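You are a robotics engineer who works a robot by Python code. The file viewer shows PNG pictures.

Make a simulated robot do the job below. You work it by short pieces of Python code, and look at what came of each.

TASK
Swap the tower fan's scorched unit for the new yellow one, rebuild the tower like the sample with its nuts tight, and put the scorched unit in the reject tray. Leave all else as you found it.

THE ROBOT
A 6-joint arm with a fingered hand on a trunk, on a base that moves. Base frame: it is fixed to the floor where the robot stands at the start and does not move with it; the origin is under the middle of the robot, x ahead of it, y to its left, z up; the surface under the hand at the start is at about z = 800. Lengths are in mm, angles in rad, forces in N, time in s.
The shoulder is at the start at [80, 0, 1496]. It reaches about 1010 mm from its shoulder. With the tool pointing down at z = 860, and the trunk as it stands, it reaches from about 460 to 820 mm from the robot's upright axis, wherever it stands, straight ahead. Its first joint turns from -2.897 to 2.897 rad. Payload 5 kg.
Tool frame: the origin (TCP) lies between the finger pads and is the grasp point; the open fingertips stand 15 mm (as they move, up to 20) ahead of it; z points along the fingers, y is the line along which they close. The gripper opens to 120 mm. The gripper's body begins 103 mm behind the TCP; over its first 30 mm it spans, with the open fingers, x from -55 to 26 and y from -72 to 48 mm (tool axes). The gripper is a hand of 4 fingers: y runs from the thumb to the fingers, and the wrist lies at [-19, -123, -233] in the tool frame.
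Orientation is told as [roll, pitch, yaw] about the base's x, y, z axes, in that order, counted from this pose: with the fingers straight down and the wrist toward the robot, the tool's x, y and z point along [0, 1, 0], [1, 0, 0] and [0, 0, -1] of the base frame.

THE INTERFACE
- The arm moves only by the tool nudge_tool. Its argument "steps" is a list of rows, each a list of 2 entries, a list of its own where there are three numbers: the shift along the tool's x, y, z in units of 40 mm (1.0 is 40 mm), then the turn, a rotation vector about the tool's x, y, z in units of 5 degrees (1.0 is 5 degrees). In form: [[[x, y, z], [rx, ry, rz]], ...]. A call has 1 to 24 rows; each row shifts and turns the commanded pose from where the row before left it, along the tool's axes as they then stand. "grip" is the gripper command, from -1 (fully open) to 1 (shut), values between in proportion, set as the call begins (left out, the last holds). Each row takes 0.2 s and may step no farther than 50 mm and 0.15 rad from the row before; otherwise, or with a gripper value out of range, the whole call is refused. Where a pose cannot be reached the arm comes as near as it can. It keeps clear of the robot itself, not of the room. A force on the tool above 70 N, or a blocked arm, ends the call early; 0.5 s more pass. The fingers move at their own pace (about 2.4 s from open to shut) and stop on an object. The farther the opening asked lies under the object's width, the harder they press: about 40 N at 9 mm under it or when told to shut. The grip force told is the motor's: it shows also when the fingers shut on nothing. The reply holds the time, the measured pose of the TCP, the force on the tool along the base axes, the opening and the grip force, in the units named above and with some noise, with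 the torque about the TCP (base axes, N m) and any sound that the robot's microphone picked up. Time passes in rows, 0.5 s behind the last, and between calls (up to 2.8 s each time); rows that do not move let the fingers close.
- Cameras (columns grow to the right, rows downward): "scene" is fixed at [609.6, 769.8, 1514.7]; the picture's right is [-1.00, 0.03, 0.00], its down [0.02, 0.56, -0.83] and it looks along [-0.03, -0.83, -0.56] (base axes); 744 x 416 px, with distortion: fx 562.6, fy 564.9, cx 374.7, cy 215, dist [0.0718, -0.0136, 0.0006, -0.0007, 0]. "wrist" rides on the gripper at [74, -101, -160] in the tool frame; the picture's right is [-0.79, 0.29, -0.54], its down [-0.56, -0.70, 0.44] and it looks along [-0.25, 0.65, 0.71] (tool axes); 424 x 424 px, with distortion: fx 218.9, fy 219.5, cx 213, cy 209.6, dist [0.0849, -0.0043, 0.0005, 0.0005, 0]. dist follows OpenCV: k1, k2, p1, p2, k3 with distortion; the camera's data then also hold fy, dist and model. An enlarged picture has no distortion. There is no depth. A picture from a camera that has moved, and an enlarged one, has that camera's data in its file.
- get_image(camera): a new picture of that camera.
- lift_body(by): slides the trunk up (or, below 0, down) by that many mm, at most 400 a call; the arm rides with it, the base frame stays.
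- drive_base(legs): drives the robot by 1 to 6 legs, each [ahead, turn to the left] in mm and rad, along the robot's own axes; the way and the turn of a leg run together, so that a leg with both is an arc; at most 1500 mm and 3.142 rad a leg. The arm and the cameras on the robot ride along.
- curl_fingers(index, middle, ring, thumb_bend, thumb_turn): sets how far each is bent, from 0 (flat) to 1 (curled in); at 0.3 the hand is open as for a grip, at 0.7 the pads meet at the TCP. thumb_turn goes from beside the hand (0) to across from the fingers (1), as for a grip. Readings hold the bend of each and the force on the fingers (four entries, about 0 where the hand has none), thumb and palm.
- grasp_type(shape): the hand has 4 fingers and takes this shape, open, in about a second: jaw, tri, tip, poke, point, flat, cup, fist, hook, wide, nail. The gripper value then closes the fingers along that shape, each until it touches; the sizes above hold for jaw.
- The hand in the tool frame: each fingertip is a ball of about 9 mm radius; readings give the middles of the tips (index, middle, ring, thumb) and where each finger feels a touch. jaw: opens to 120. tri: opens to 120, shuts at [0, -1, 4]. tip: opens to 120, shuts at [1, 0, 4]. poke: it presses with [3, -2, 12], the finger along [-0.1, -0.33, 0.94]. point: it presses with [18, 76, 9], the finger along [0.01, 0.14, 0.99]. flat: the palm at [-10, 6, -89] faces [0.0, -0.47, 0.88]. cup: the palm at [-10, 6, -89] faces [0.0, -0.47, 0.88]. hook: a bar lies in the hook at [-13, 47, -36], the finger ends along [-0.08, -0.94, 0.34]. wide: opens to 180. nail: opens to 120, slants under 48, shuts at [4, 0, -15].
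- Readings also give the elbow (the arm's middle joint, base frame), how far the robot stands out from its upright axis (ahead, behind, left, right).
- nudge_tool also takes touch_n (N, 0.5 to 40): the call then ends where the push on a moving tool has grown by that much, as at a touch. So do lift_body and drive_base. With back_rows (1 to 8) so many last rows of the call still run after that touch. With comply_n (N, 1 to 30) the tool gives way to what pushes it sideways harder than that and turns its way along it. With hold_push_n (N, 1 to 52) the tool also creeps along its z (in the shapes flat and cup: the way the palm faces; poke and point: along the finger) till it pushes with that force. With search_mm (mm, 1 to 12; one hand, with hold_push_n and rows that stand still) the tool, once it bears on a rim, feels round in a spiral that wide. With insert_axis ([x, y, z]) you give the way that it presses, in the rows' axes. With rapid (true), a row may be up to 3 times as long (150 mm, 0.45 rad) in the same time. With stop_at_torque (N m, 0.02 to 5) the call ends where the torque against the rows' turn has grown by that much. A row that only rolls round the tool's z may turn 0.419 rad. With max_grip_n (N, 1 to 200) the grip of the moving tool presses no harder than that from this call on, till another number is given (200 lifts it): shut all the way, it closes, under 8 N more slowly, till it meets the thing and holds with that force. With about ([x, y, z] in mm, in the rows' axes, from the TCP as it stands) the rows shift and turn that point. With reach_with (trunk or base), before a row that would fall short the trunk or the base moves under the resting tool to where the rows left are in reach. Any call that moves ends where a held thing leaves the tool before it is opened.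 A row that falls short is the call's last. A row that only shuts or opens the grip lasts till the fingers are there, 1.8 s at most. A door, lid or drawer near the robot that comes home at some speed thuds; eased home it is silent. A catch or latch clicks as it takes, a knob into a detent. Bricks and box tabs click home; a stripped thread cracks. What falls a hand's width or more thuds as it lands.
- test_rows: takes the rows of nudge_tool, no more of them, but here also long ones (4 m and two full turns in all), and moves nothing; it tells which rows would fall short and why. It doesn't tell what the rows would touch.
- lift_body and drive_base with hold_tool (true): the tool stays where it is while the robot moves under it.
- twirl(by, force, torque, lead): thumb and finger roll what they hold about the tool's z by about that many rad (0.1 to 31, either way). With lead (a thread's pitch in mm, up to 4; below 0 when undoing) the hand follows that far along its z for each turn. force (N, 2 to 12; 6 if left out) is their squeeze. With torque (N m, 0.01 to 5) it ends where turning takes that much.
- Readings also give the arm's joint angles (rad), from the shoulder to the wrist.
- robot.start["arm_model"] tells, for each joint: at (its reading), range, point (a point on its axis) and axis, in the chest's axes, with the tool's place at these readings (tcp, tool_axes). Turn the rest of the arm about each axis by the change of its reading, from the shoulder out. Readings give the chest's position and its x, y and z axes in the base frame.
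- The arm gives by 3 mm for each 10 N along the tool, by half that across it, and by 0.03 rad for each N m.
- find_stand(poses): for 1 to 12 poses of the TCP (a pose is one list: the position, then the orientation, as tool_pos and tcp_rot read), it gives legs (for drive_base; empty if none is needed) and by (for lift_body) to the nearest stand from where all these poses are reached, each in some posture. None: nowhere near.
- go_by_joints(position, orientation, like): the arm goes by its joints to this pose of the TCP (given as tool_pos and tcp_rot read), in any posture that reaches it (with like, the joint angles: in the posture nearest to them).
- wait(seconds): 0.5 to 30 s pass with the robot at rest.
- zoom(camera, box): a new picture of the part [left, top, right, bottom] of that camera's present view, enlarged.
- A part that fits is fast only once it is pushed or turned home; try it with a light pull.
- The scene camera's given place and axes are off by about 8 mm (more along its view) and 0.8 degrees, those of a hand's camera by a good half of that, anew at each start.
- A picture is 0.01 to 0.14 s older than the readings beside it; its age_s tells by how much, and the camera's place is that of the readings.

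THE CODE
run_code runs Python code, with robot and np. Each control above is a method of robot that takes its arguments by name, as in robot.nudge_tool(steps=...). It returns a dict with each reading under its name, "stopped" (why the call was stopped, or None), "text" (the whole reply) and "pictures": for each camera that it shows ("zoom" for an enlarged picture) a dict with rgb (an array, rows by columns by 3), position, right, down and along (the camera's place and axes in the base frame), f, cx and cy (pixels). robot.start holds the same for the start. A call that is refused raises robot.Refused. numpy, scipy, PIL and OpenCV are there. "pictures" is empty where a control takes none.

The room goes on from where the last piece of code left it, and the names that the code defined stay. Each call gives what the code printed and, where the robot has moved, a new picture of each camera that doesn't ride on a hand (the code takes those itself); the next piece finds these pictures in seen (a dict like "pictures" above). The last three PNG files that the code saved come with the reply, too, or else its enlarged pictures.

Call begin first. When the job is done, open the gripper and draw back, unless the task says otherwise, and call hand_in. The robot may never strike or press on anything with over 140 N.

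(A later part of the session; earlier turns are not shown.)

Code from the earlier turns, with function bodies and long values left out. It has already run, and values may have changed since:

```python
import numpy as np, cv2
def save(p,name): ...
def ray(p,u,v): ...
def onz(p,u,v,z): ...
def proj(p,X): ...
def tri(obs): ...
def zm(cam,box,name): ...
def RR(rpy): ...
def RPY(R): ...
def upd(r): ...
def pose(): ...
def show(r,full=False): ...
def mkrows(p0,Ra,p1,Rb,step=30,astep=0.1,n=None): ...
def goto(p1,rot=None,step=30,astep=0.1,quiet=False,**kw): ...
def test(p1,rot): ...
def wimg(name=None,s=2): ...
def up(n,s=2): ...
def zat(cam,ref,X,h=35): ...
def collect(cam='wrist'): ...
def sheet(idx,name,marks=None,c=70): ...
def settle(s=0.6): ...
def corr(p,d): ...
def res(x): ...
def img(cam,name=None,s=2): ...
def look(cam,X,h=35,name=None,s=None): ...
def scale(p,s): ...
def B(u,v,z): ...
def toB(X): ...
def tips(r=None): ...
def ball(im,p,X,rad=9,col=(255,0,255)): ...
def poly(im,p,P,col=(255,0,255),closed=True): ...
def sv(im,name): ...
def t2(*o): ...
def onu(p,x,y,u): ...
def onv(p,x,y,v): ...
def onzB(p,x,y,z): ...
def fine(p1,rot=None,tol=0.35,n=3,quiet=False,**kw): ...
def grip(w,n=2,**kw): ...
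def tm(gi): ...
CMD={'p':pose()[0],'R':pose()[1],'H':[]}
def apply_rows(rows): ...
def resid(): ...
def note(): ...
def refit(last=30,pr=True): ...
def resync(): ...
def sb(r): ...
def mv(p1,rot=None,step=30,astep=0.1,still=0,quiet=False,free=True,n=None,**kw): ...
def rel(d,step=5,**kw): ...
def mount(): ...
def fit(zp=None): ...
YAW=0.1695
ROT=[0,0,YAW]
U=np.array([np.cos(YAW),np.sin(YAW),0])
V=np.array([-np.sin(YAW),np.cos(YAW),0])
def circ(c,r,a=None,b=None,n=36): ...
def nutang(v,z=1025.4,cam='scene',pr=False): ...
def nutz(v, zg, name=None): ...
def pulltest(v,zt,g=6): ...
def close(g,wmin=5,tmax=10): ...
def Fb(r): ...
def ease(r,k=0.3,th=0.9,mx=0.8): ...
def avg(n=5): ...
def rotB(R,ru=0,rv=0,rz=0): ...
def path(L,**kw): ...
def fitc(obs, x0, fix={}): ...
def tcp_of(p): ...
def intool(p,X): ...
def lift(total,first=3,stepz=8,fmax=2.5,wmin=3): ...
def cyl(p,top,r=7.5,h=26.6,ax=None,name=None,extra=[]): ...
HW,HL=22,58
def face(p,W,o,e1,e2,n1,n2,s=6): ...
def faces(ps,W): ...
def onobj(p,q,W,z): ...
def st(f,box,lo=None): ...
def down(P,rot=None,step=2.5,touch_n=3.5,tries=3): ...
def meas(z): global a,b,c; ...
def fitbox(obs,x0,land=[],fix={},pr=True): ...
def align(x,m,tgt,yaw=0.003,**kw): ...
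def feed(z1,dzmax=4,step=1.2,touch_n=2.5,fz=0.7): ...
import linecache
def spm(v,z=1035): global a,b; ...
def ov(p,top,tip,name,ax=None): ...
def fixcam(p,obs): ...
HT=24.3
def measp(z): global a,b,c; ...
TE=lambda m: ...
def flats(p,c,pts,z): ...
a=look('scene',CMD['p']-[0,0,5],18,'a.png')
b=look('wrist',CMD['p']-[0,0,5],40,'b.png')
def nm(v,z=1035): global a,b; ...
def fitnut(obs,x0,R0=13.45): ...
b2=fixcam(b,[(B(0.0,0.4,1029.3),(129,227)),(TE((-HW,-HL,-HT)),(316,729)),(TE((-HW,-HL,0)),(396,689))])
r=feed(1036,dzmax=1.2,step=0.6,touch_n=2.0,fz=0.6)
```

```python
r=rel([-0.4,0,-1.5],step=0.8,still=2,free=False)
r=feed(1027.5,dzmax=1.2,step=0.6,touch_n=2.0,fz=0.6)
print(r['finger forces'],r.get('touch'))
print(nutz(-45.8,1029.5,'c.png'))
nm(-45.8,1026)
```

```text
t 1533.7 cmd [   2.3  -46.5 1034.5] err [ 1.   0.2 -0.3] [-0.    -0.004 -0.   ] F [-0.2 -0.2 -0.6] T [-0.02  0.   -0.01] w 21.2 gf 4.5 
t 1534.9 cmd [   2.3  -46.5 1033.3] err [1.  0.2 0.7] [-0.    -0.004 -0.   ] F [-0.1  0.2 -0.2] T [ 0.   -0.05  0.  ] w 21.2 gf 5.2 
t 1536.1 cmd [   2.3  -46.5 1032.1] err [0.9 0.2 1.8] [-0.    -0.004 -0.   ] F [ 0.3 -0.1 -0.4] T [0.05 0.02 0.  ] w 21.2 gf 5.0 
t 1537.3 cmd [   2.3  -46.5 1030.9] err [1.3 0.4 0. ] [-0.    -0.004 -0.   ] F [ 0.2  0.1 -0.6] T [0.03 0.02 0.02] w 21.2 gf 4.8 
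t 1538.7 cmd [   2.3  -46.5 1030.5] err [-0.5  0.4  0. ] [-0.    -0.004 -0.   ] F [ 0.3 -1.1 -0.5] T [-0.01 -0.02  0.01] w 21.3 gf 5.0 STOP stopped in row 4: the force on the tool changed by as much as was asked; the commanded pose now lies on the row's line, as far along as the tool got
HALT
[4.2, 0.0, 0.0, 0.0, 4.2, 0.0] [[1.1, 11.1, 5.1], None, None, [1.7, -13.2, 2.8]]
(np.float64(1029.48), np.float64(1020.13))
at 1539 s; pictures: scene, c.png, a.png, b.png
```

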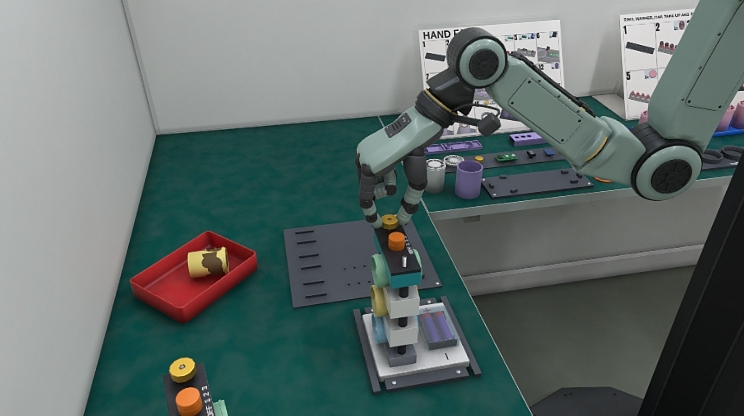

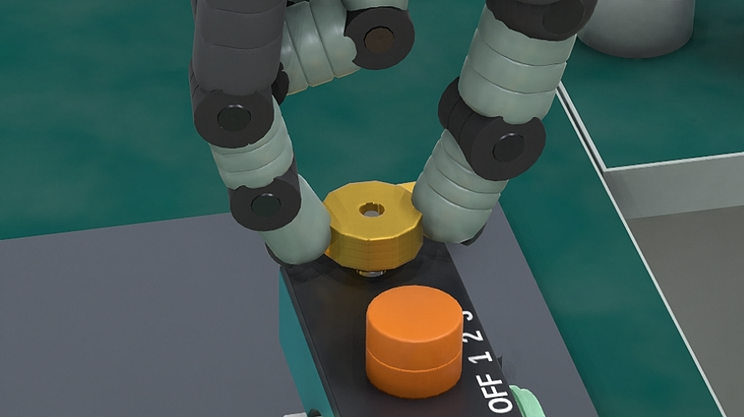

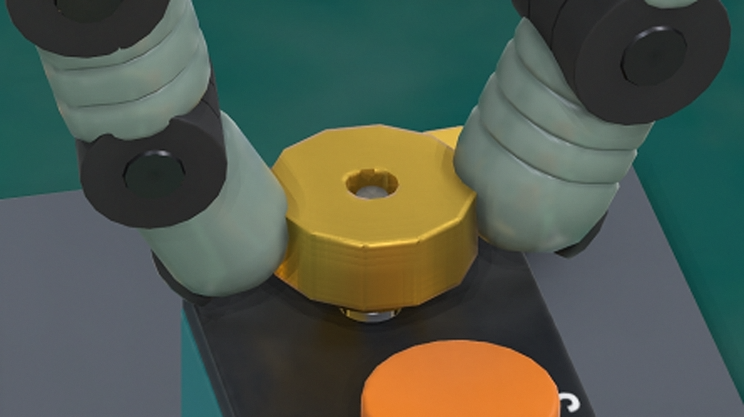

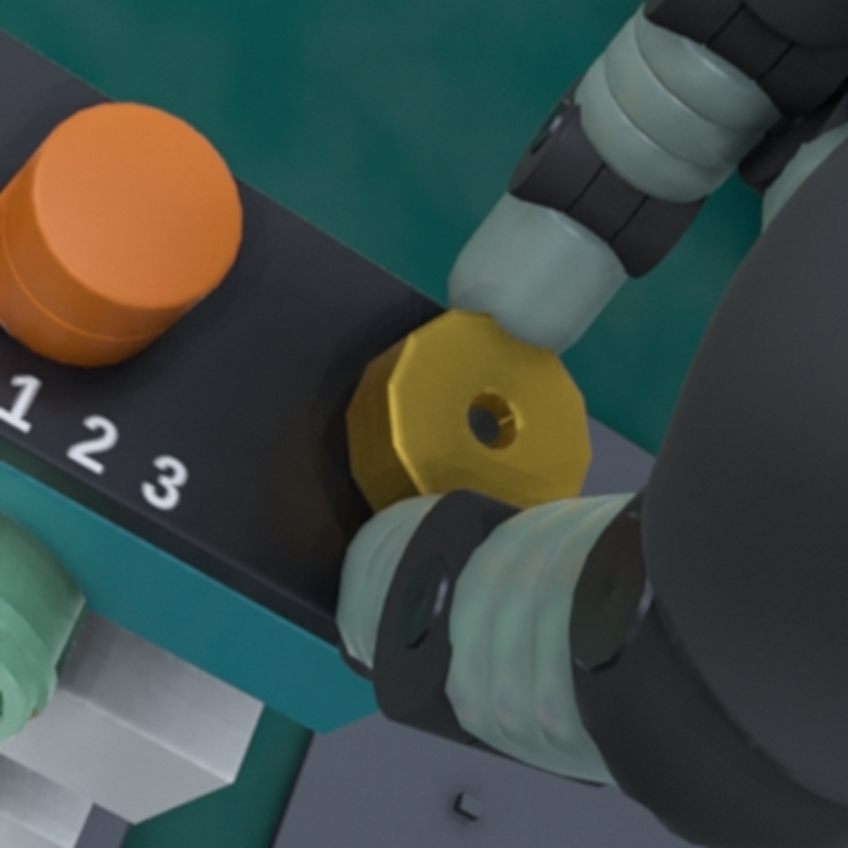

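```python
r=feed(1028.5,dzmax=0.7,step=0.35,touch_n=2.5,fz=0.7)
print(avg(2),nutz(-45.8,1029.5))
import time; t0=time.time()
r=upd(robot.twirl(by=6.28,force=5)); print(r['fingers rolled'],r['stopped'],r['width'],time.time()-t0); sb(r)
print(r['text'][-400:])
print(nutz(-45.8,1028.5,'c.png'))
nm(-45.8,1026)
```

```text
t 1539.8 cmd [   2.3  -46.8 1029.8] err [-0.3  0.9  0.6] [-0.    -0.004 -0.002] F [-0.7 -1.7 -0.2] T [-0.03  0.01 -0.03] w 20.8 gf 4.8 
t 1541.1 cmd [   2.3  -47.3 1029.1] err [-0.4  1.   1.2] [-0.    -0.004 -0.   ] F [-0.2 -1.1  0.2] T [ 0.02 -0.02  0.02] w 20.8 gf 5.2 
t 1542.1 cmd [   2.3  -47.7 1028.5] err [0.6 1.9 0.9] [-0.    -0.004 -0.   ] F [ 0.1 -0.1  1.6] T [-0.03 -0.    0.04] w 20.8 gf 5.5 
HALT
(array([ 0.09, -0.18,  1.88]), array([ 0.019, -0.008,  0.035])) (np.float64(1029.48), np.float64(1020.13))
6.231 None 27.6 55.34343695640564
t 1562.0 cmd [   2.3  -47.7 1028.5] err [1.  1.4 0.7] [-0.    -0.004 -0.   ] F [ 0.8 -0.4  0.4] T [0.03 0.02 0.02] w 27.6 gf 0.0 
8.0], [-33.0, -6.6, -68.8], [-7.0, -23.6, 3.8]]
joint angles: [-0.016, 0.072, 0.0, 2.131, 0.113, -1.552, -0.106]
elbow: [146.6, 3.6, 1089.4]
trunk travel left (down, up): [-773.0, 67.0]
robot x, y, heading: [-0.5, -1.1, -0.0]
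stands out: [619.0, 296.0, 338.0, 338.0]
chest position: [-0.1, -0.2, 1494.5]
chest axes: [[1.0, 0.0, 0.0], [0.0, 1.0, 0.0], [0.0, 0.0, 1.0]]
fingers rolled: 6.231
strokes: 9
(np.float64(1027.9), np.float64(1018.55))
at 1562 s; pictures: scene, c.png, a.png, b.png
```

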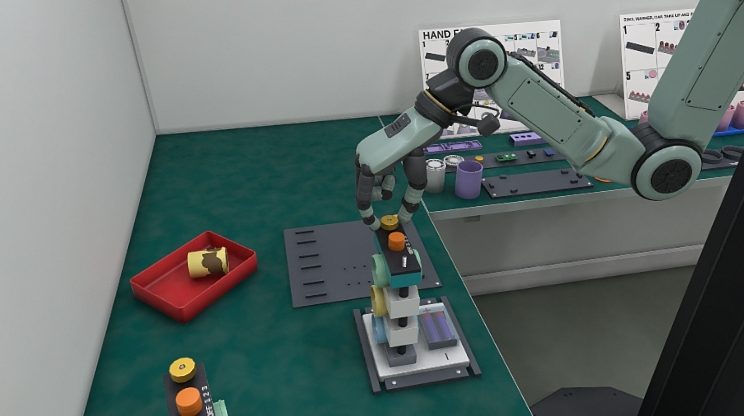

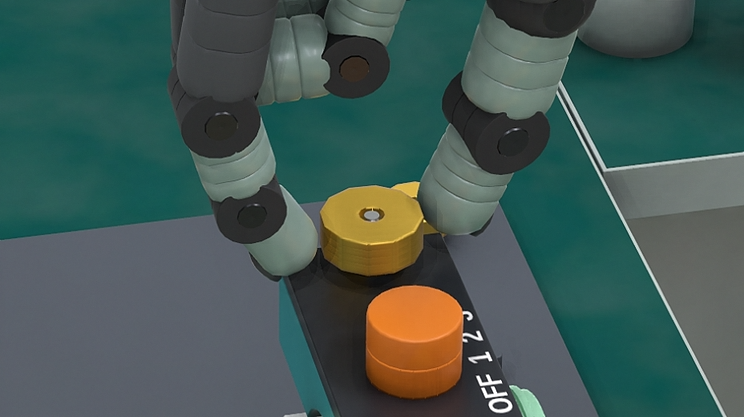

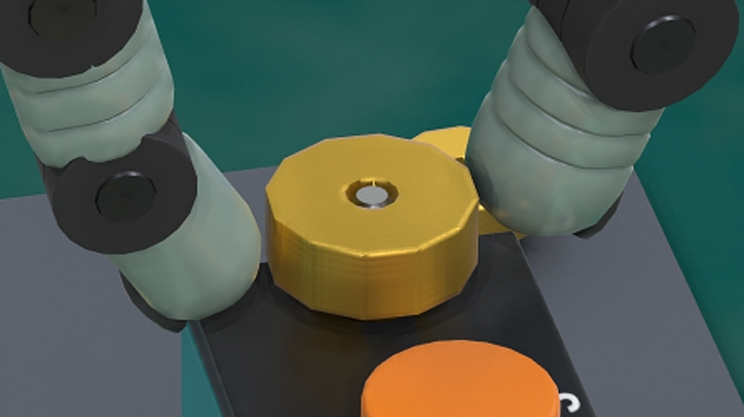

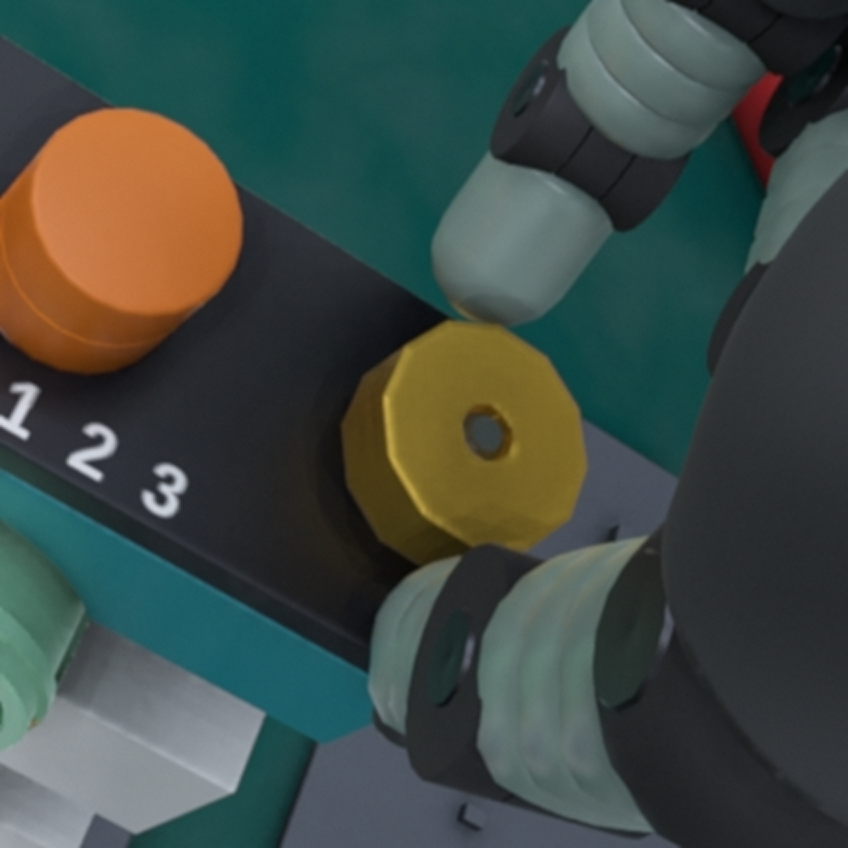

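```python
rel([0,0,-1.4],step=0.7,still=1,free=False)
r=upd(robot.twirl(by=6.28,force=5)); print(r['fingers rolled'],r['stopped'],r['width']); sb(r)
z=nutz(-45.8,1027,'c.png'); print(z)
rel([0,0,-1.0],step=0.5,still=1,free=False)
r=upd(robot.twirl(by=3.0,force=5)); print(r['fingers rolled'],r['stopped'],r['width']); sb(r)
z=nutz(-45.8,1026,'c.png'); print(z)
```

```text
t 1563.0 cmd [   2.3  -47.7 1027.1] err [0.9 1.9 1. ] [-0.    -0.004 -0.   ] F [ 0.8 -0.7  0.4] T [-0.02  0.   -0.01] w 30.2 gf 0.0 
6.266 None 23.1
t 1585.8 cmd [   2.3  -47.7 1027.1] err [0.7 1.  0.2] [-0.    -0.004 -0.   ] F [-0.7 -0.1  0.1] T [0.04 0.   0.01] w 23.1 gf 0.0 
(np.float64(1026.63), np.float64(1017.29))
t 1586.8 cmd [   2.3  -47.7 1026.1] err [-0.5  1.6 -0.6] [-0.    -0.004 -0.   ] F [-0.5 -0.3  0.5] T [ 0.   -0.03  0.  ] w 28.1 gf 0.0 
1.012 it turns too hard, or the strokes slip, at about 0.23 N m 28.2
t 1593.7 cmd [   2.3  -47.7 1026.1] err [-0.3  1.4 -0.8] [-0.    -0.004 -0.   ] F [-0.4 -0.2 -0.1] T [ 0.01 -0.    0.  ] w 28.2 gf 0.1 STOP it turns too hard, or the strokes slip, at about 0.23 N m
(np.float64(1026.0), np.float64(1016.97))
at 1594 s; pictures: scene, c.png
```

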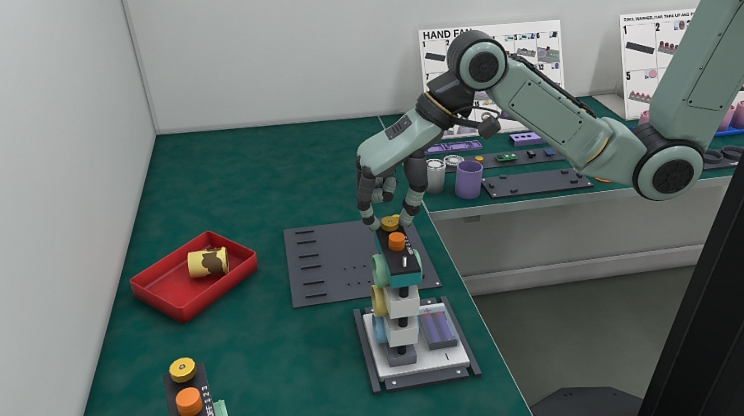

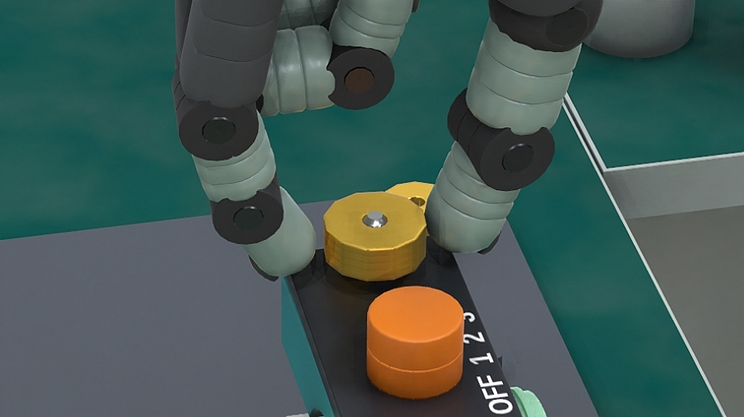

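```python
grip(40,n=3)
r=rel([0,0,15],step=3,still=1,touch_n=3.5)
r=mv(B(2,-46,1075),ROT,step=10,still=1)
print(nutz(-45.8,1026), nutz(-46,1026))
a=look('scene',B(0,-46,1020),14,'a.png'); b=look('scene',B(0,0,1015),36,'b.png'); c=look('wrist',B(0,-46,1018),30,'c.png')
print(onzB(b,*proj(b,B(0,46.5,1028.1)),1028.1))
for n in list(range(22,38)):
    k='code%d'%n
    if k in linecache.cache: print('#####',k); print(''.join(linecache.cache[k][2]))
```

```text
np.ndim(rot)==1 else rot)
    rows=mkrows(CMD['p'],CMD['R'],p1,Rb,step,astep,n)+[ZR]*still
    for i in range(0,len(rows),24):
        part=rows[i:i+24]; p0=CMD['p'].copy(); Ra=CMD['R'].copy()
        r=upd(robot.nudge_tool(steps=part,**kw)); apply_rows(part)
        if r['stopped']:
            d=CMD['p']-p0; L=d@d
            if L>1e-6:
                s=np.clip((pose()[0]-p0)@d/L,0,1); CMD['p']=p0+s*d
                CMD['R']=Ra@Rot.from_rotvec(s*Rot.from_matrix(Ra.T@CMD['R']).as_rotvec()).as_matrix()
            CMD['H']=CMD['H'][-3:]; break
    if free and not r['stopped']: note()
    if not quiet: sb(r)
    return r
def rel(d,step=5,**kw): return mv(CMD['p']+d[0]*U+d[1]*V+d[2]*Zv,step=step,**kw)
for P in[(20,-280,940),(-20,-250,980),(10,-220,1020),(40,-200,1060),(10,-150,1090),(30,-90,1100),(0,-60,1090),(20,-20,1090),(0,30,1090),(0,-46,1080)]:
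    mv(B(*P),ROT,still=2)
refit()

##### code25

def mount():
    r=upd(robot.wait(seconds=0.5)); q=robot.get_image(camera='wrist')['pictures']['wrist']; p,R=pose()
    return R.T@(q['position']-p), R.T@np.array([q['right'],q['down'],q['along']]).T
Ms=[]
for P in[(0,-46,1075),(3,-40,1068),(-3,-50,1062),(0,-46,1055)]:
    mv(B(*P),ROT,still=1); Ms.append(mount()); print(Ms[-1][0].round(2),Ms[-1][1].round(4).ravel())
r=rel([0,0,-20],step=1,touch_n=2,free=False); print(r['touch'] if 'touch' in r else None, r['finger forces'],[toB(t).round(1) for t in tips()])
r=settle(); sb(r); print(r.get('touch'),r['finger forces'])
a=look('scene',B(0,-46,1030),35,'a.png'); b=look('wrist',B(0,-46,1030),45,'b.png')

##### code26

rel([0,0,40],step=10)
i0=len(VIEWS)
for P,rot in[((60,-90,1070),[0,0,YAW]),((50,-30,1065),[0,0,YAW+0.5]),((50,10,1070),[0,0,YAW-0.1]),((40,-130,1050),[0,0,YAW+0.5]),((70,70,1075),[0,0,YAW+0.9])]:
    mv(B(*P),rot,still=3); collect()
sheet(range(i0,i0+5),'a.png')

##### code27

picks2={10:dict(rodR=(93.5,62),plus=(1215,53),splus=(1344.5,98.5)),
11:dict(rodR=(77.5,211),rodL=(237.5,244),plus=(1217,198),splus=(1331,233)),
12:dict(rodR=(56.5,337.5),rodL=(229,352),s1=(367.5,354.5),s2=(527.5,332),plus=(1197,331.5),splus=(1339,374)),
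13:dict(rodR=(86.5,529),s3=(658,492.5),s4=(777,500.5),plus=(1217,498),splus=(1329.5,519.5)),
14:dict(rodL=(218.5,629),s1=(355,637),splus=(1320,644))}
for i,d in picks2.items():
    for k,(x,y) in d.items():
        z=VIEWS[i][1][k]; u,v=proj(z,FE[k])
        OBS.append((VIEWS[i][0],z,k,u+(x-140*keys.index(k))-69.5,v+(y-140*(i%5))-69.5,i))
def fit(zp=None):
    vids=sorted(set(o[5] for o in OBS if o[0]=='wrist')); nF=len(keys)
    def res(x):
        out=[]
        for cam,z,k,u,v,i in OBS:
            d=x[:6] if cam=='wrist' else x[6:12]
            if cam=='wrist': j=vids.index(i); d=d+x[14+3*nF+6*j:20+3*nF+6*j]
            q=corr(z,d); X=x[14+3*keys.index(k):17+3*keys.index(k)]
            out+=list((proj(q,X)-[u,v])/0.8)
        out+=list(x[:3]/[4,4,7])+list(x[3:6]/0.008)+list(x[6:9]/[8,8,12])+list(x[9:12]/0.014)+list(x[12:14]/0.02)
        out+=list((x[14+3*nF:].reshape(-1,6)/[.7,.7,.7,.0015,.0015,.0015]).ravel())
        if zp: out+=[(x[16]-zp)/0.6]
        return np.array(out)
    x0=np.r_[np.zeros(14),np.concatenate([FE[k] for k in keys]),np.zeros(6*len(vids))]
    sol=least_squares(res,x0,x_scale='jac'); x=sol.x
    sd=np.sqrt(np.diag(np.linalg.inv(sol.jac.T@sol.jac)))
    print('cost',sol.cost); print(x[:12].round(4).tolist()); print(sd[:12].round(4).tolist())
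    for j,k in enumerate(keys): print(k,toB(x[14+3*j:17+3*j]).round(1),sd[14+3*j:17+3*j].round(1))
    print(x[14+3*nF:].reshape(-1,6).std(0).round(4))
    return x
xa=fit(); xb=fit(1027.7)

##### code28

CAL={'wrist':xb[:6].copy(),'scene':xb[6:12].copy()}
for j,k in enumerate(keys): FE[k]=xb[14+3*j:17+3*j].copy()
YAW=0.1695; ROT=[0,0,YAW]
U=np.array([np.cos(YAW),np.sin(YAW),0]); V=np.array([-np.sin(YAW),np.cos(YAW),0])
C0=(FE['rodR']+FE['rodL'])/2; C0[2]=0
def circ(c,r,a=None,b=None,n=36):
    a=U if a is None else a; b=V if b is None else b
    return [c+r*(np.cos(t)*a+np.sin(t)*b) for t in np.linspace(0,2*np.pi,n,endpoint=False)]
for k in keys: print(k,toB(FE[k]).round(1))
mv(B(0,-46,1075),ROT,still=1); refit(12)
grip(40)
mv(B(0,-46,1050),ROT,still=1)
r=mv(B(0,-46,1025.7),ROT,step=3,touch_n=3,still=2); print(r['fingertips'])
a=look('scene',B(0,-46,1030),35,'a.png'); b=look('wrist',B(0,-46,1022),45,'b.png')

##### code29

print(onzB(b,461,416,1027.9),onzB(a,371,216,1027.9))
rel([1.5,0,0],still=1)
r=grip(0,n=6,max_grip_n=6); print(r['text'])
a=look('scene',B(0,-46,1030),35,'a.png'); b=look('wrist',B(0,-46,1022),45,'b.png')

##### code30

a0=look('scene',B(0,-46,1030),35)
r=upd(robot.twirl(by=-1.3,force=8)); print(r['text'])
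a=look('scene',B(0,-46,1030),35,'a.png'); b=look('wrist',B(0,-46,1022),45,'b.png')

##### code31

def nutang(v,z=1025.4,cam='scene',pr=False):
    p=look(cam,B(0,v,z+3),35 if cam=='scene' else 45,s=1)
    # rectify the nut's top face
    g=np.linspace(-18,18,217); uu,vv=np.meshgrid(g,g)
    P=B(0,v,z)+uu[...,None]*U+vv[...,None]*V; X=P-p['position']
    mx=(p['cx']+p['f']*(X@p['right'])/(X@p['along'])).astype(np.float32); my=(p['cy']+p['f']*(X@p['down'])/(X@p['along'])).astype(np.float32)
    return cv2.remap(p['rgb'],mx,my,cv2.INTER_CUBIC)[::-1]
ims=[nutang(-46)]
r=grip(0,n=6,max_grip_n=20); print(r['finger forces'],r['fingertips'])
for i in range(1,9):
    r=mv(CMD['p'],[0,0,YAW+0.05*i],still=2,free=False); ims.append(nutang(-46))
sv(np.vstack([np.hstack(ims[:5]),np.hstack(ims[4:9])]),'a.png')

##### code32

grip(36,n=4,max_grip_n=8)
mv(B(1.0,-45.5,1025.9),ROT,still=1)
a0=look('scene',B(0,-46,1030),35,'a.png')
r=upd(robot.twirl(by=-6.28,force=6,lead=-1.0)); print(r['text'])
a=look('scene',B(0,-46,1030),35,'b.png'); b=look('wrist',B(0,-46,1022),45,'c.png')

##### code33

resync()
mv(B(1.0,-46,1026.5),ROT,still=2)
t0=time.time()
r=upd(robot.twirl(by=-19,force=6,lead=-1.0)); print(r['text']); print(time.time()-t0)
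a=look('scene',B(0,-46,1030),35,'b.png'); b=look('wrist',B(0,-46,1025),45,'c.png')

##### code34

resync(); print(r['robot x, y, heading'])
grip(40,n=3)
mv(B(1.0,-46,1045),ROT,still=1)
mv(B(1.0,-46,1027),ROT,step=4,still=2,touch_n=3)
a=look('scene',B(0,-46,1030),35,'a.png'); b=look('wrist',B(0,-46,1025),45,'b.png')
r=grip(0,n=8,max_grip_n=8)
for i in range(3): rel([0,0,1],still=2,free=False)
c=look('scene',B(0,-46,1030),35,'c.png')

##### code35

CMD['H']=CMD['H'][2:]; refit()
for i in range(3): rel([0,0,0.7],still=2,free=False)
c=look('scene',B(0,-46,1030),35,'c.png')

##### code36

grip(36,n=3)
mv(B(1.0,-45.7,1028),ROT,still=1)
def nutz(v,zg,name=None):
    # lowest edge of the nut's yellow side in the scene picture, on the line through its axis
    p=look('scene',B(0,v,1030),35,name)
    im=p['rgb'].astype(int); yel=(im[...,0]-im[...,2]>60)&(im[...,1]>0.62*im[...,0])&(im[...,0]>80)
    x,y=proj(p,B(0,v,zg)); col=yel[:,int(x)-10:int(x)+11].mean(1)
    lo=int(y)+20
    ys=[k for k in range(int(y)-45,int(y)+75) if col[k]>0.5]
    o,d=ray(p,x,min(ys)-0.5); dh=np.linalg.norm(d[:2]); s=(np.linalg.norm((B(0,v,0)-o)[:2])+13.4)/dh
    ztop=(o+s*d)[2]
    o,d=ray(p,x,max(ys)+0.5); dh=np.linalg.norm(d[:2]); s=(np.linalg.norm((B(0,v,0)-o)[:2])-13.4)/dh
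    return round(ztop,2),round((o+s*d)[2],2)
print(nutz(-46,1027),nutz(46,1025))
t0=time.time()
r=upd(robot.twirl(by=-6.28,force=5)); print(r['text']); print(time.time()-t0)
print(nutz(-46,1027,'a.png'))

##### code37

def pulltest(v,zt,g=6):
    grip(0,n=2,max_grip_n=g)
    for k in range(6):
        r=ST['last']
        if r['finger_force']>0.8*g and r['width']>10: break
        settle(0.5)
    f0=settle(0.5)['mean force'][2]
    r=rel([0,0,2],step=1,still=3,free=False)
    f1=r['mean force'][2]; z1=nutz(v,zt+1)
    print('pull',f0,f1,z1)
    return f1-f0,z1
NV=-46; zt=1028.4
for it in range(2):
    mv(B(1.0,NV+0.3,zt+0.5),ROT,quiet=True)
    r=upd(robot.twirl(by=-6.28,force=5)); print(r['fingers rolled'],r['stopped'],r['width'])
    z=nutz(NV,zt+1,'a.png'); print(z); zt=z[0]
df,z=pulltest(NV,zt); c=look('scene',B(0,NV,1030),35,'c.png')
at 1597 s; pictures: scene, a.png, b.png, c.png
```

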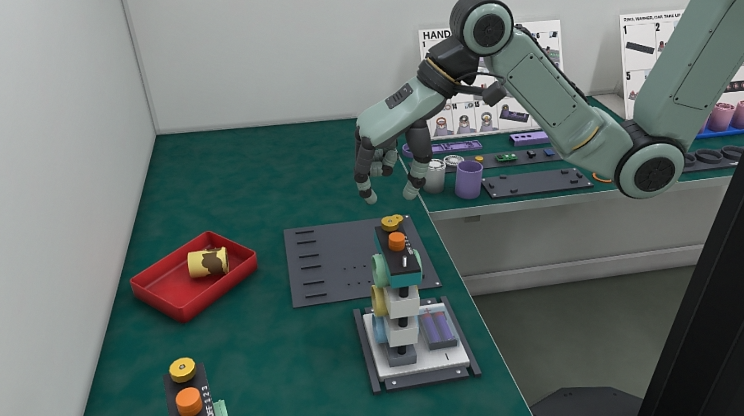

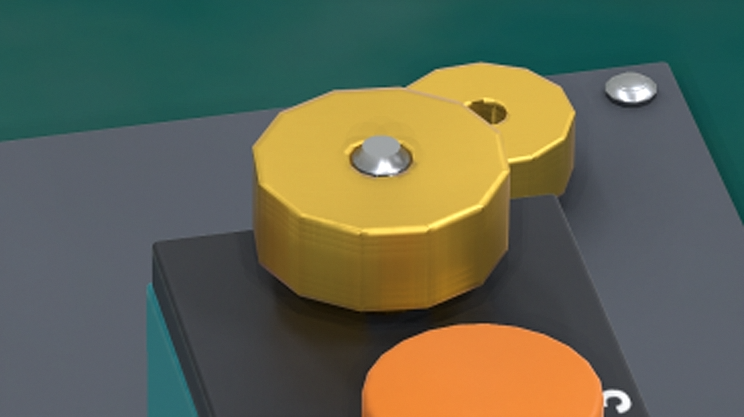

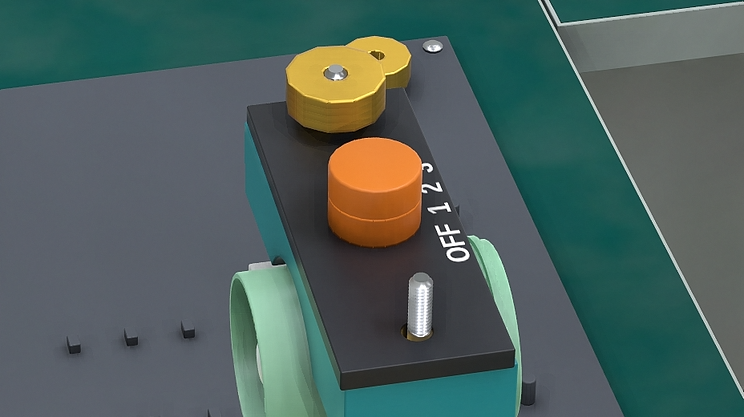

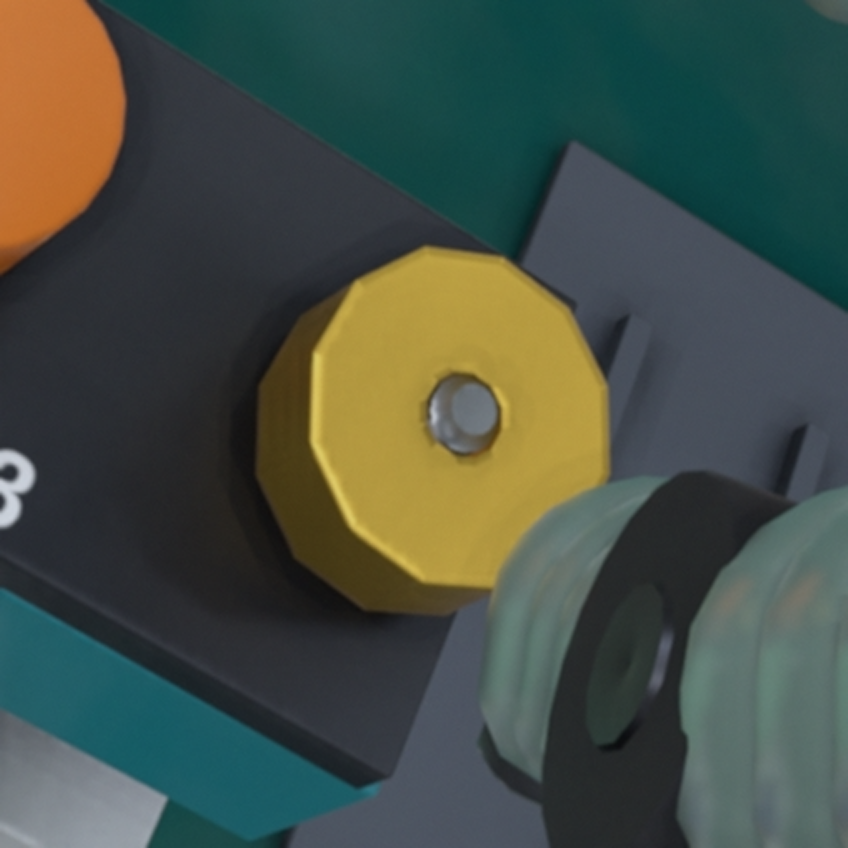

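```python
print('rodL',onzB(b,421.5,277,1028.1),'rodR',onzB(b,336,68,1028.1),onzB(a,381,147,1028.1), t2((a,381,147),(c,472,407)))
r=path([((-30,-150,1080),35),((-84,-340,950),35),((-84,-347,910),20),((-88,-342,885),15),((-86,-344.6,865),10)],rot=ROT)
refit(4)
r=mv(B(-86,-344.6,848),ROT,step=5,still=2)
a=look('scene',B(-88,-345,822),18,'a.png'); b=look('wrist',B(-88,-345,820),50,'b.png')
```

```text
rodL [  -0.8   46.6 1028.1] rodR [  -0.9  -45.8 1028.1] [  -0.7  -45.4 1028.1] (array([  -0.9,  -45.6, 1027.8]), [array([1.3, 1.1]), array([ 2.1, -1.1])])
t 1598.8 cmd [ -30. -150. 1080.] err [-0.6  3.4 -0.3] [ 0.001 -0.005 -0.001] F [ 0.3 -0.6 -0.2] T [-0.01 -0.02 -0.01] w 39.9 gf 0.1 
t 1600.8 cmd [ -84. -340.  950.] err [1.7 2.2 0.4] [-0.    -0.003 -0.002] F [-0.3  0.9 -0.9] T [-0.02  0.02 -0.01] w 39.9 gf 0.1 
t 1601.8 cmd [ -84. -347.  910.] err [ 0.7  1.5 -0.6] [ 0.001 -0.003 -0.001] F [ 0.8 -0.5  0.6] T [-0.   -0.01 -0.02] w 39.9 gf 0.0 
t 1602.6 cmd [ -88. -342.  885.] err [-0.   2.6  0.4] [ 0.001 -0.003 -0.001] F [ 0.1  0.1 -0.4] T [0.01 0.02 0.02] w 39.9 gf 0.1 
t 1603.4 cmd [ -86.  -344.6  865. ] err [ 0.8  2.  -0.2] [ 0.001 -0.003 -0.001] F [-0.2 -0.4  0.1] T [ 0.04 -0.03  0.01] w 39.9 gf 0.2 
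refit 4 [ 0.4469  2.1722  0.      0.0002 -0.0026 -0.0015] rms [0.6967 0.3768 0.4267 0.0004 0.0001 0.    ]
t 1604.7 cmd [ -86.  -344.6  848. ] err [ 0.7 -1.7 -0.5] [-0.    -0.003 -0.002] F [ 0.6  0.3 -0.3] T [ 0.01 -0.02  0.01] w 39.9 gf 0.1
at 1605 s; pictures: scene, a.png, b.png
```

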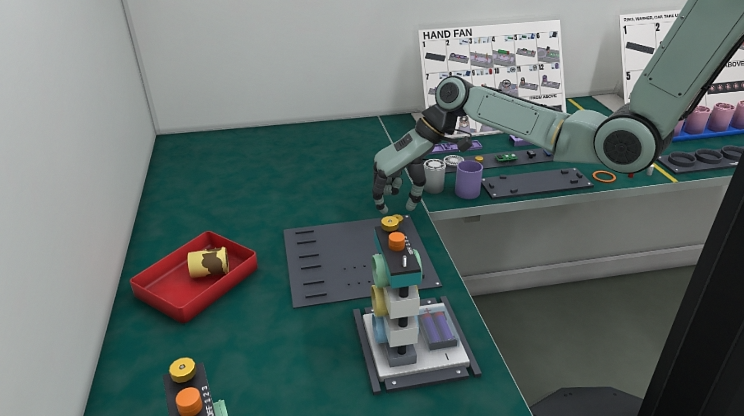

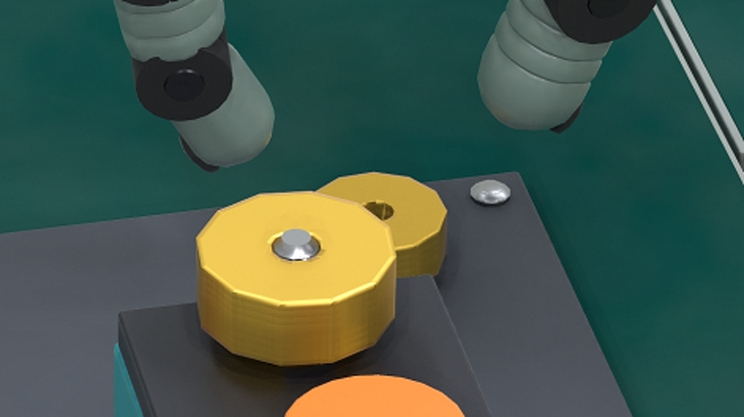

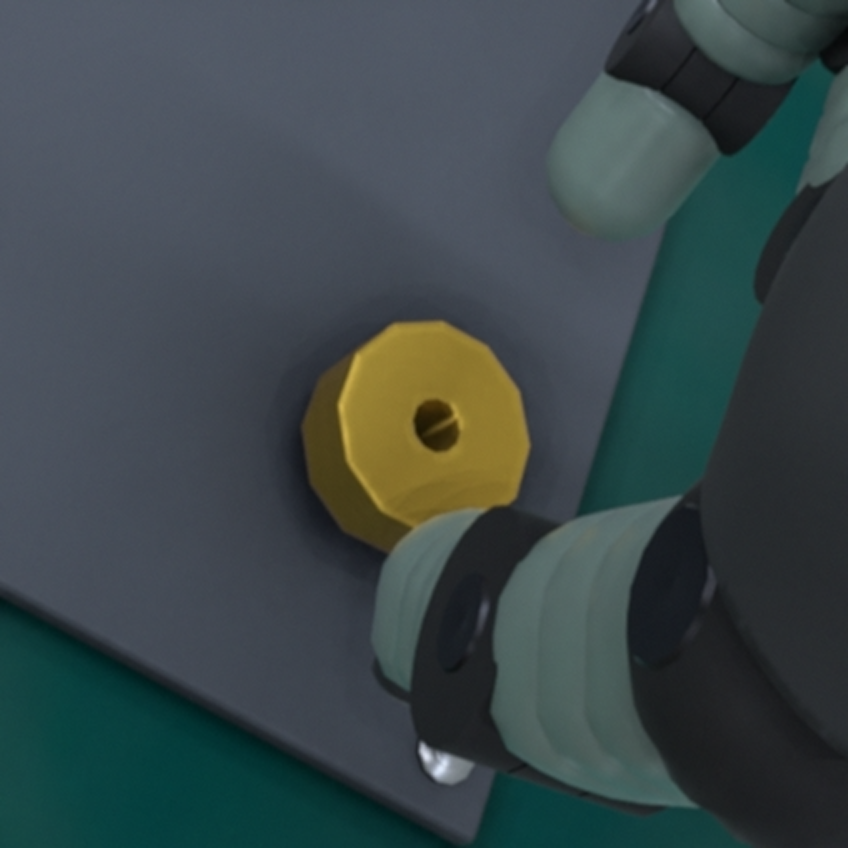

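```python
print(t2((a,377,210),(b,437,425)),'screw',onzB(b,445,760,806))
X=onz(b,437,425,820); print(toB(X).round(1),'tcp',toB(tcp_of(b)[0]).round(1))
fa=flats(b,(437,425),[(394,323),(443,321),(488,346),(520,391),(531,443),(356,352),(339,403),(347,461)],820); print('flat normal',fa)
RN=[0,0,YAW+fa]
r=mv(B(-85.5,-344.6,835),RN,step=4,still=1)
r=down((-85.5,-344.6,823),RN,step=1.5,touch_n=3)
r=feed(820,dzmax=1.0,step=0.5,touch_n=2.5,fz=0.8)
r=settle(); sb(r); print(r['fingertips'],r.get('touch'))
a=look('scene',B(-88,-345,818),18,'a.png'); b=look('wrist',B(-88,-345,818),50,'b.png')
```

```text
(array([ -88.4, -344.9,  822.3]), [array([-3.1, -2.9]), array([-6.2,  2.8])]) screw [-116.5 -368.6  806. ]
[ -86.4 -346.4  820. ] tcp [ -85.9 -346.2  849.6]
vertex angles [ 49.  18. -12. -42. -70.  79. 109. 138.] r 13.7
flat normal 0.06542358115762664
t 1605.9 cmd [ -85.5 -344.6  835. ] err [ 0.1 -0.7  0.2] [ 0.    -0.    -0.004] F [-0.1 -0.2  0.4] T [ 0.01 -0.    0.03] w 39.9 gf 0.0 
t 1607.9 cmd [ -85.5 -344.6  823. ] err [ 0.1 -1.2  0.7] [ 0.    -0.    -0.004] F [0.5 0.4 0.3] T [ 0.01 -0.    0.01] w 39.9 gf 0.1 
t 1608.9 cmd [ -85.5 -344.6  822. ] err [ 0.1 -0.4  0.8] [ 0.    -0.    -0.004] F [-0.1  0.  -0.3] T [ 0.    0.   -0.03] w 39.9 gf 0.1 
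t 1609.9 cmd [ -85.5 -344.6  821. ] err [ 0.5 -1.5  0. ] [ 0.    -0.    -0.004] F [0.5 0.1 0.1] T [-0.02 -0.02 -0.03] w 39.9 gf 0.1 
t 1610.9 cmd [ -85.5 -344.6  820. ] err [0.3 0.7 0. ] [ 0.    -0.    -0.004] F [-0.3  0.3 -0.2] T [ 0.03 -0.01  0.  ] w 39.9 gf 0.1 
t 1611.5 cmd [ -85.5 -344.6  820. ] err [0.3 0.7 0.1] [ 0.    -0.    -0.004] F [ 0.2 -0.2  0. ] T [-0.02 -0.04 -0.03] w 39.9 gf 0.1 
[[0.7, 29.2, 5.4], [-11.8, -3.7, -54.5], [-32.6, -8.5, -65.5], [0.6, -30.1, 2.9]] None
at 1612 s; pictures: scene, a.png, b.png
```

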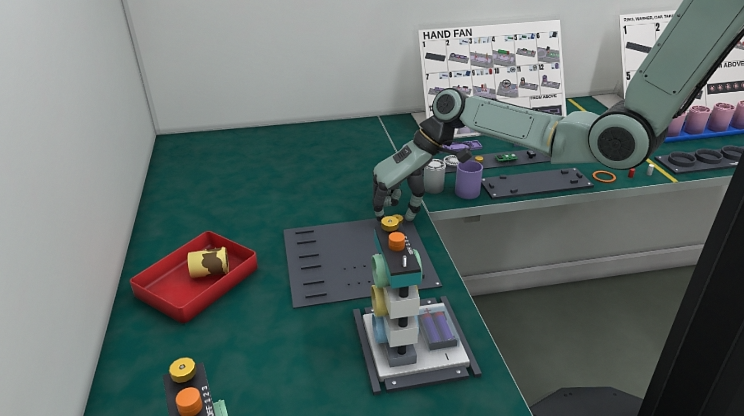

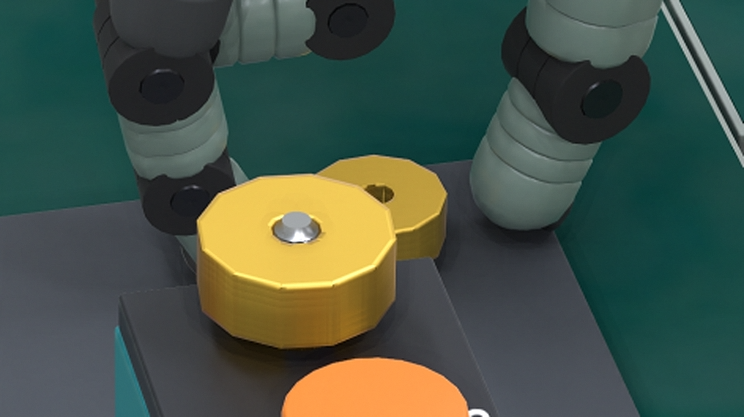

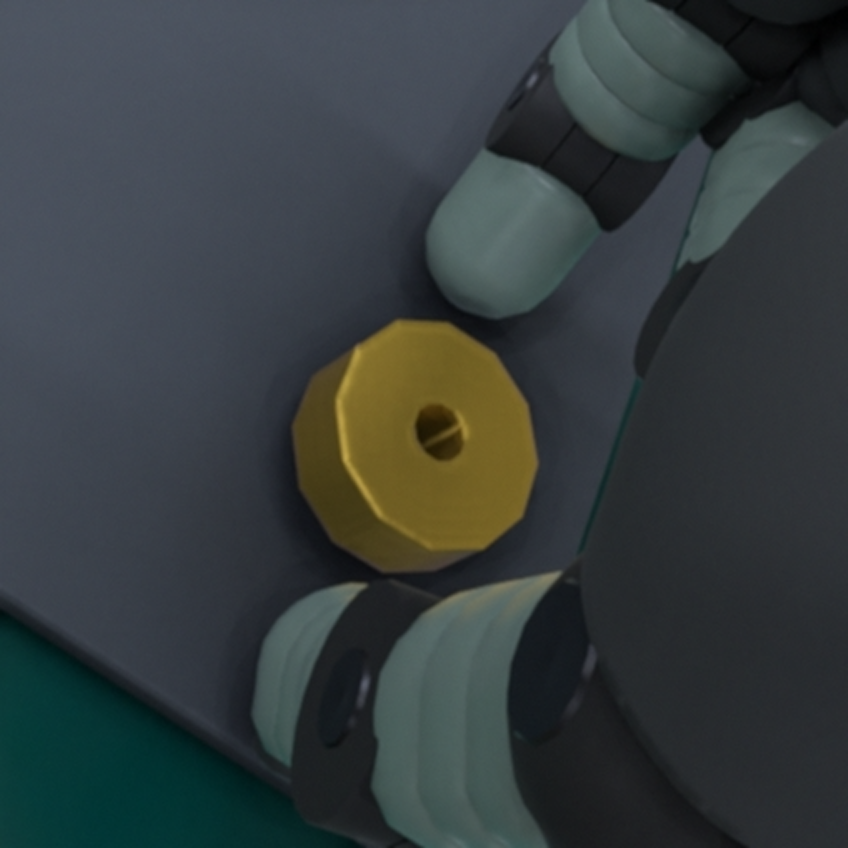

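```python
t,R=tcp_of(b); q=intool(b,onz(b,440,433,t[2]-0.4)); print(q, toB(t).round(1))
d=CMD['R']@np.array([q[0]-0.0,q[1]+1.2,0]); d[2]=0; print(d@U,d@V)
if np.linalg.norm(d)>0.4: mv(CMD['p']+d,still=2,free=False)
r=close(5)
assert r['width']>15
r=rel([0,0,6],step=1.5,still=2,free=False)
r=mv(CMD['p']+[0,0,30],step=4,still=2)
print(r['finger forces'],r.get('touch'))
c=look('wrist',CMD['p']-[0,0,5],40,'c.png')
if r['width']>18:
    r=path([((-85,-344,920),10),((-60,-220,1072),14),((0,-70,1075),12),((2,46,1072),10),((3,47,1063),3),((2,46,1056),3)],rot=ROT); refit(3)
    r=mv(B(2,46,1047),ROT,step=3,still=2,touch_n=3)
    print(r['finger forces'],r.get('touch'))
    a=look('scene',B(0,46.5,1032),17,'a.png'); b=look('wrist',B(-5,42,1022),55,'b.png')
```

```text
[ 0.4 -1.1  0.4] [ -88.  -346.1  821.3]
0.07363529621493861 0.4056819482690094
t 1612.2 cmd [ -85.4 -344.2  820. ] err [ 1.5 -1.   0. ] [ 0.    -0.    -0.004] F [ 0.2 -0.2  0.2] T [ 0.02 -0.01  0.  ] w 39.9 gf 0.0 
t 1614.6 cmd [ -85.4 -344.2  820. ] err [ 1.6 -1.  -0.1] [ 0.    -0.    -0.004] F [0.3 0.  0.3] T [-0.01 -0.03  0.  ] w 25.8 gf 4.9 
 ff [3.4, 0.1, 0.0, 0.0, 3.4, 0.1] tips [[0.0, 19.6, 3.7], [-10.9, -2.9, -67.0], [-32.9, -7.2, -76.0], [0.0, -20.1, 2.4]] touch [[0.3, 13.1, 3.2], None, None, [0.6, -12.1, 3.2]]
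t 1615.9 cmd [ -85.4 -344.2  826. ] err [-1.2  0.   1.5] [ 0.    -0.    -0.004] F [-0.   0.3 -0.5] T [-0.   -0.02 -0.04] w 25.8 gf 4.7 
t 1618.1 cmd [ -85.4 -344.2  856. ] err [-0.2  0.5  0.3] [ 0.    -0.001  0.004] F [ 0.1  0.1 -0.2] T [ 0.03 -0.02 -0.04] w 25.8 gf 5.2 
[3.3, 0.0, 0.1, 0.1, 3.4, 0.1] [[-0.3, 13.5, 4.3], None, None, [1.0, -12.3, 2.4]]
t 1619.9 cmd [ -85. -344.  920.] err [-0.2 -1.1 -0.6] [-0.004  0.    -0.   ] F [ 0.1 -0.3 -0.4] T [0.01 0.02 0.03] w 25.8 gf 4.5 
t 1623.3 cmd [ -60. -220. 1072.] err [0.5 1.4 0.1] [-0.001  0.001  0.001] F [-0.  -0.1 -1. ] T [-0.01 -0.01  0.02] w 25.8 gf 5.0 
t 1626.7 cmd [   0.  -70. 1075.] err [ 1.   1.1 -0.9] [0.001 0.001 0.   ] F [ 0.   0.  -0.9] T [ 0.01  0.01 -0.04] w 25.8 gf 5.2 
t 1629.4 cmd [   2.   46. 1072.] err [-0.4  1.6 -2.7] [0.001 0.001 0.   ] F [-0.7  0.3 -0.2] T [-0.01 -0.01  0.01] w 25.8 gf 5.0 
t 1630.5 cmd [   3.   47. 1063.] err [ 2.   0.1 -1.8] [ 0.003 -0.     0.001] F [ 0.7 -0.  -0.7] T [-0.02  0.   -0.03] w 25.5 gf 4.5 
t 1631.7 cmd [   2.   46. 1056.] err [ 1.7 -0.6 -1.9] [ 0.003 -0.     0.001] F [ 0.1 -0.2 -0.2] T [-0.02  0.02 -0.02] w 24.8 gf 4.8 
refit 3 [ 1.0162  0.5408 -2.1333  0.0023 -0.0001  0.0005] rms [1.2237 0.7533 0.402  0.0011 0.0008 0.    ]
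t 1632.9 cmd [   2.   46. 1047.] err [-0.1  0.5 -0.4] [-0.006  0.001 -0.   ] F [ 0.1  0.3 -0.2] T [ 0.01 -0.01 -0.04] w 24.8 gf 4.7 
[3.4, 0.0, 0.1, 0.1, 3.4, 0.1] [[0.4, 14.4, 3.6], None, None, [0.4, -11.5, 3.4]]
at 1633 s; pictures: scene, c.png, a.png, b.png
```

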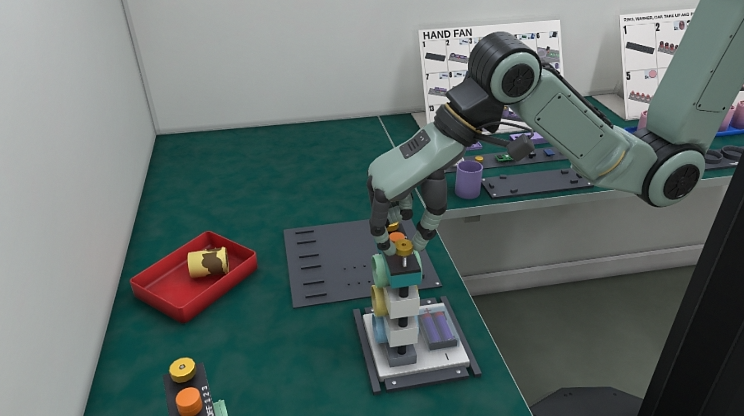

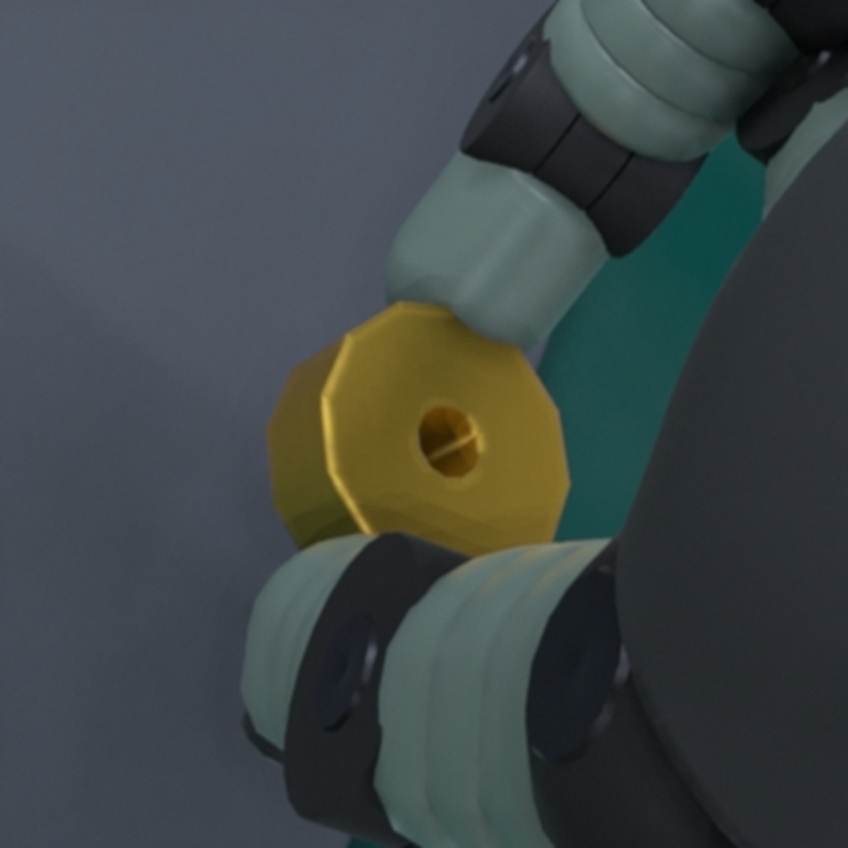

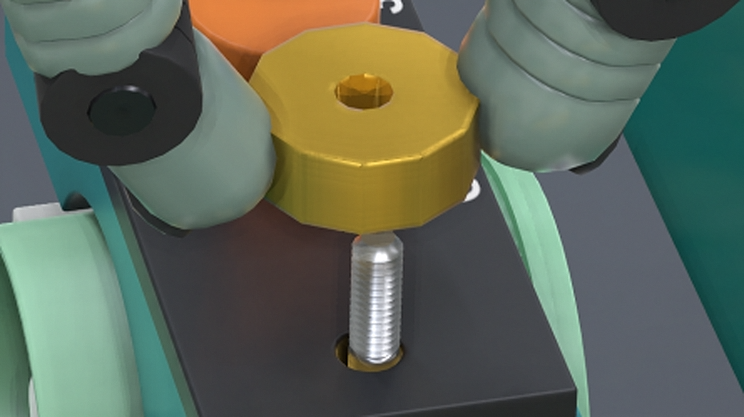

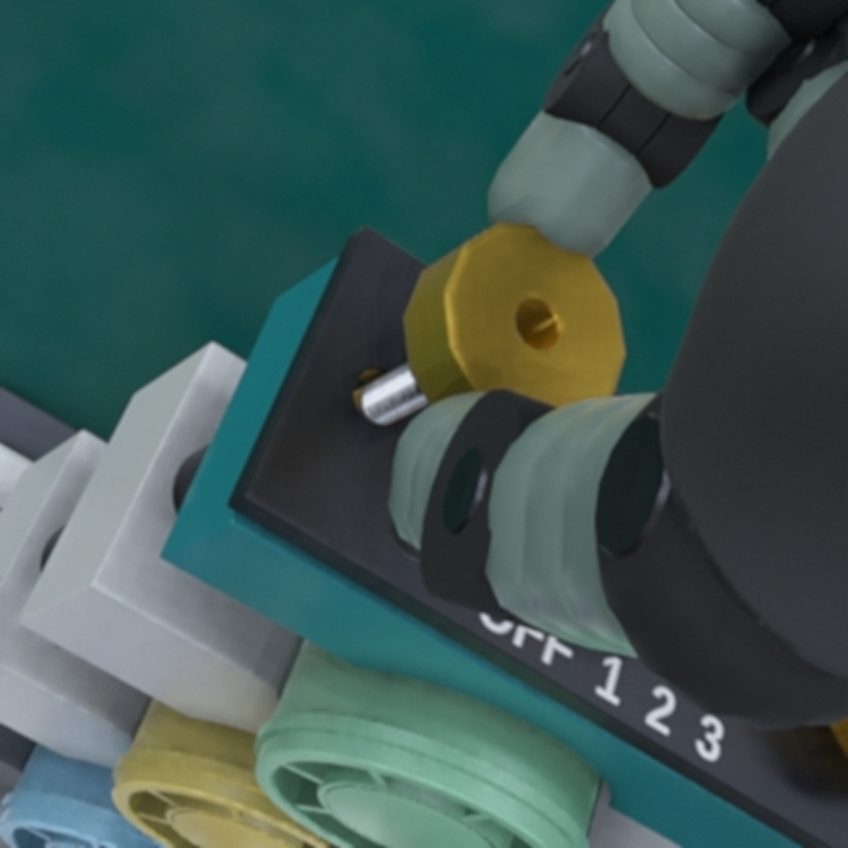

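```python
H=onz(a,370,352,1011); Cn=onz(a,577,389,1011); print(toB(H).round(2),toB(Cn).round(2),'rod',onv(a,376.5,290,46.4),onzB(a,377,240,1028.1))
b2=fixcam(b,[(H,(380,396)),(Cn,(245,497))])
print('rod wrist',onu(b2,405,391,-0.8))
x,dr=fitnut([(a,(364,91),[(302,151),(362,165),(422,156),(465,133),(478,100),(378,23),(313,29),(267,53)],[(364,233),(304,221),(422,225),(463,202)]),(b2,(539,323),[(499,224),(461,247),(444,289),(449,343),(617,300),(627,353)],[(420,271),(403,314)])],[0,46,1047])
dr(a,'a.png'); dr(b2,'b.png')
```

```text
[  -0.26   46.65 1011.  ] [ -22.06   58.17 1011.  ] rod [  -0.8   46.4 1019.9] [  -0.4   47.4 1028.1]
camfix [-1.04  0.01 -1.75] [-1.6 -0.2  1.3  0.3 -0.7  0.  -1.2]
rod wrist [  -0.8   45.6 1017.3]
nut [   0.62   44.45 1047.4 ] tilt [-0.01   0.018] ang 0.232 rms 2.2 bottom [   0.36   44.31 1032.7 ]
at 1633 s; pictures: a.png, b.png
```

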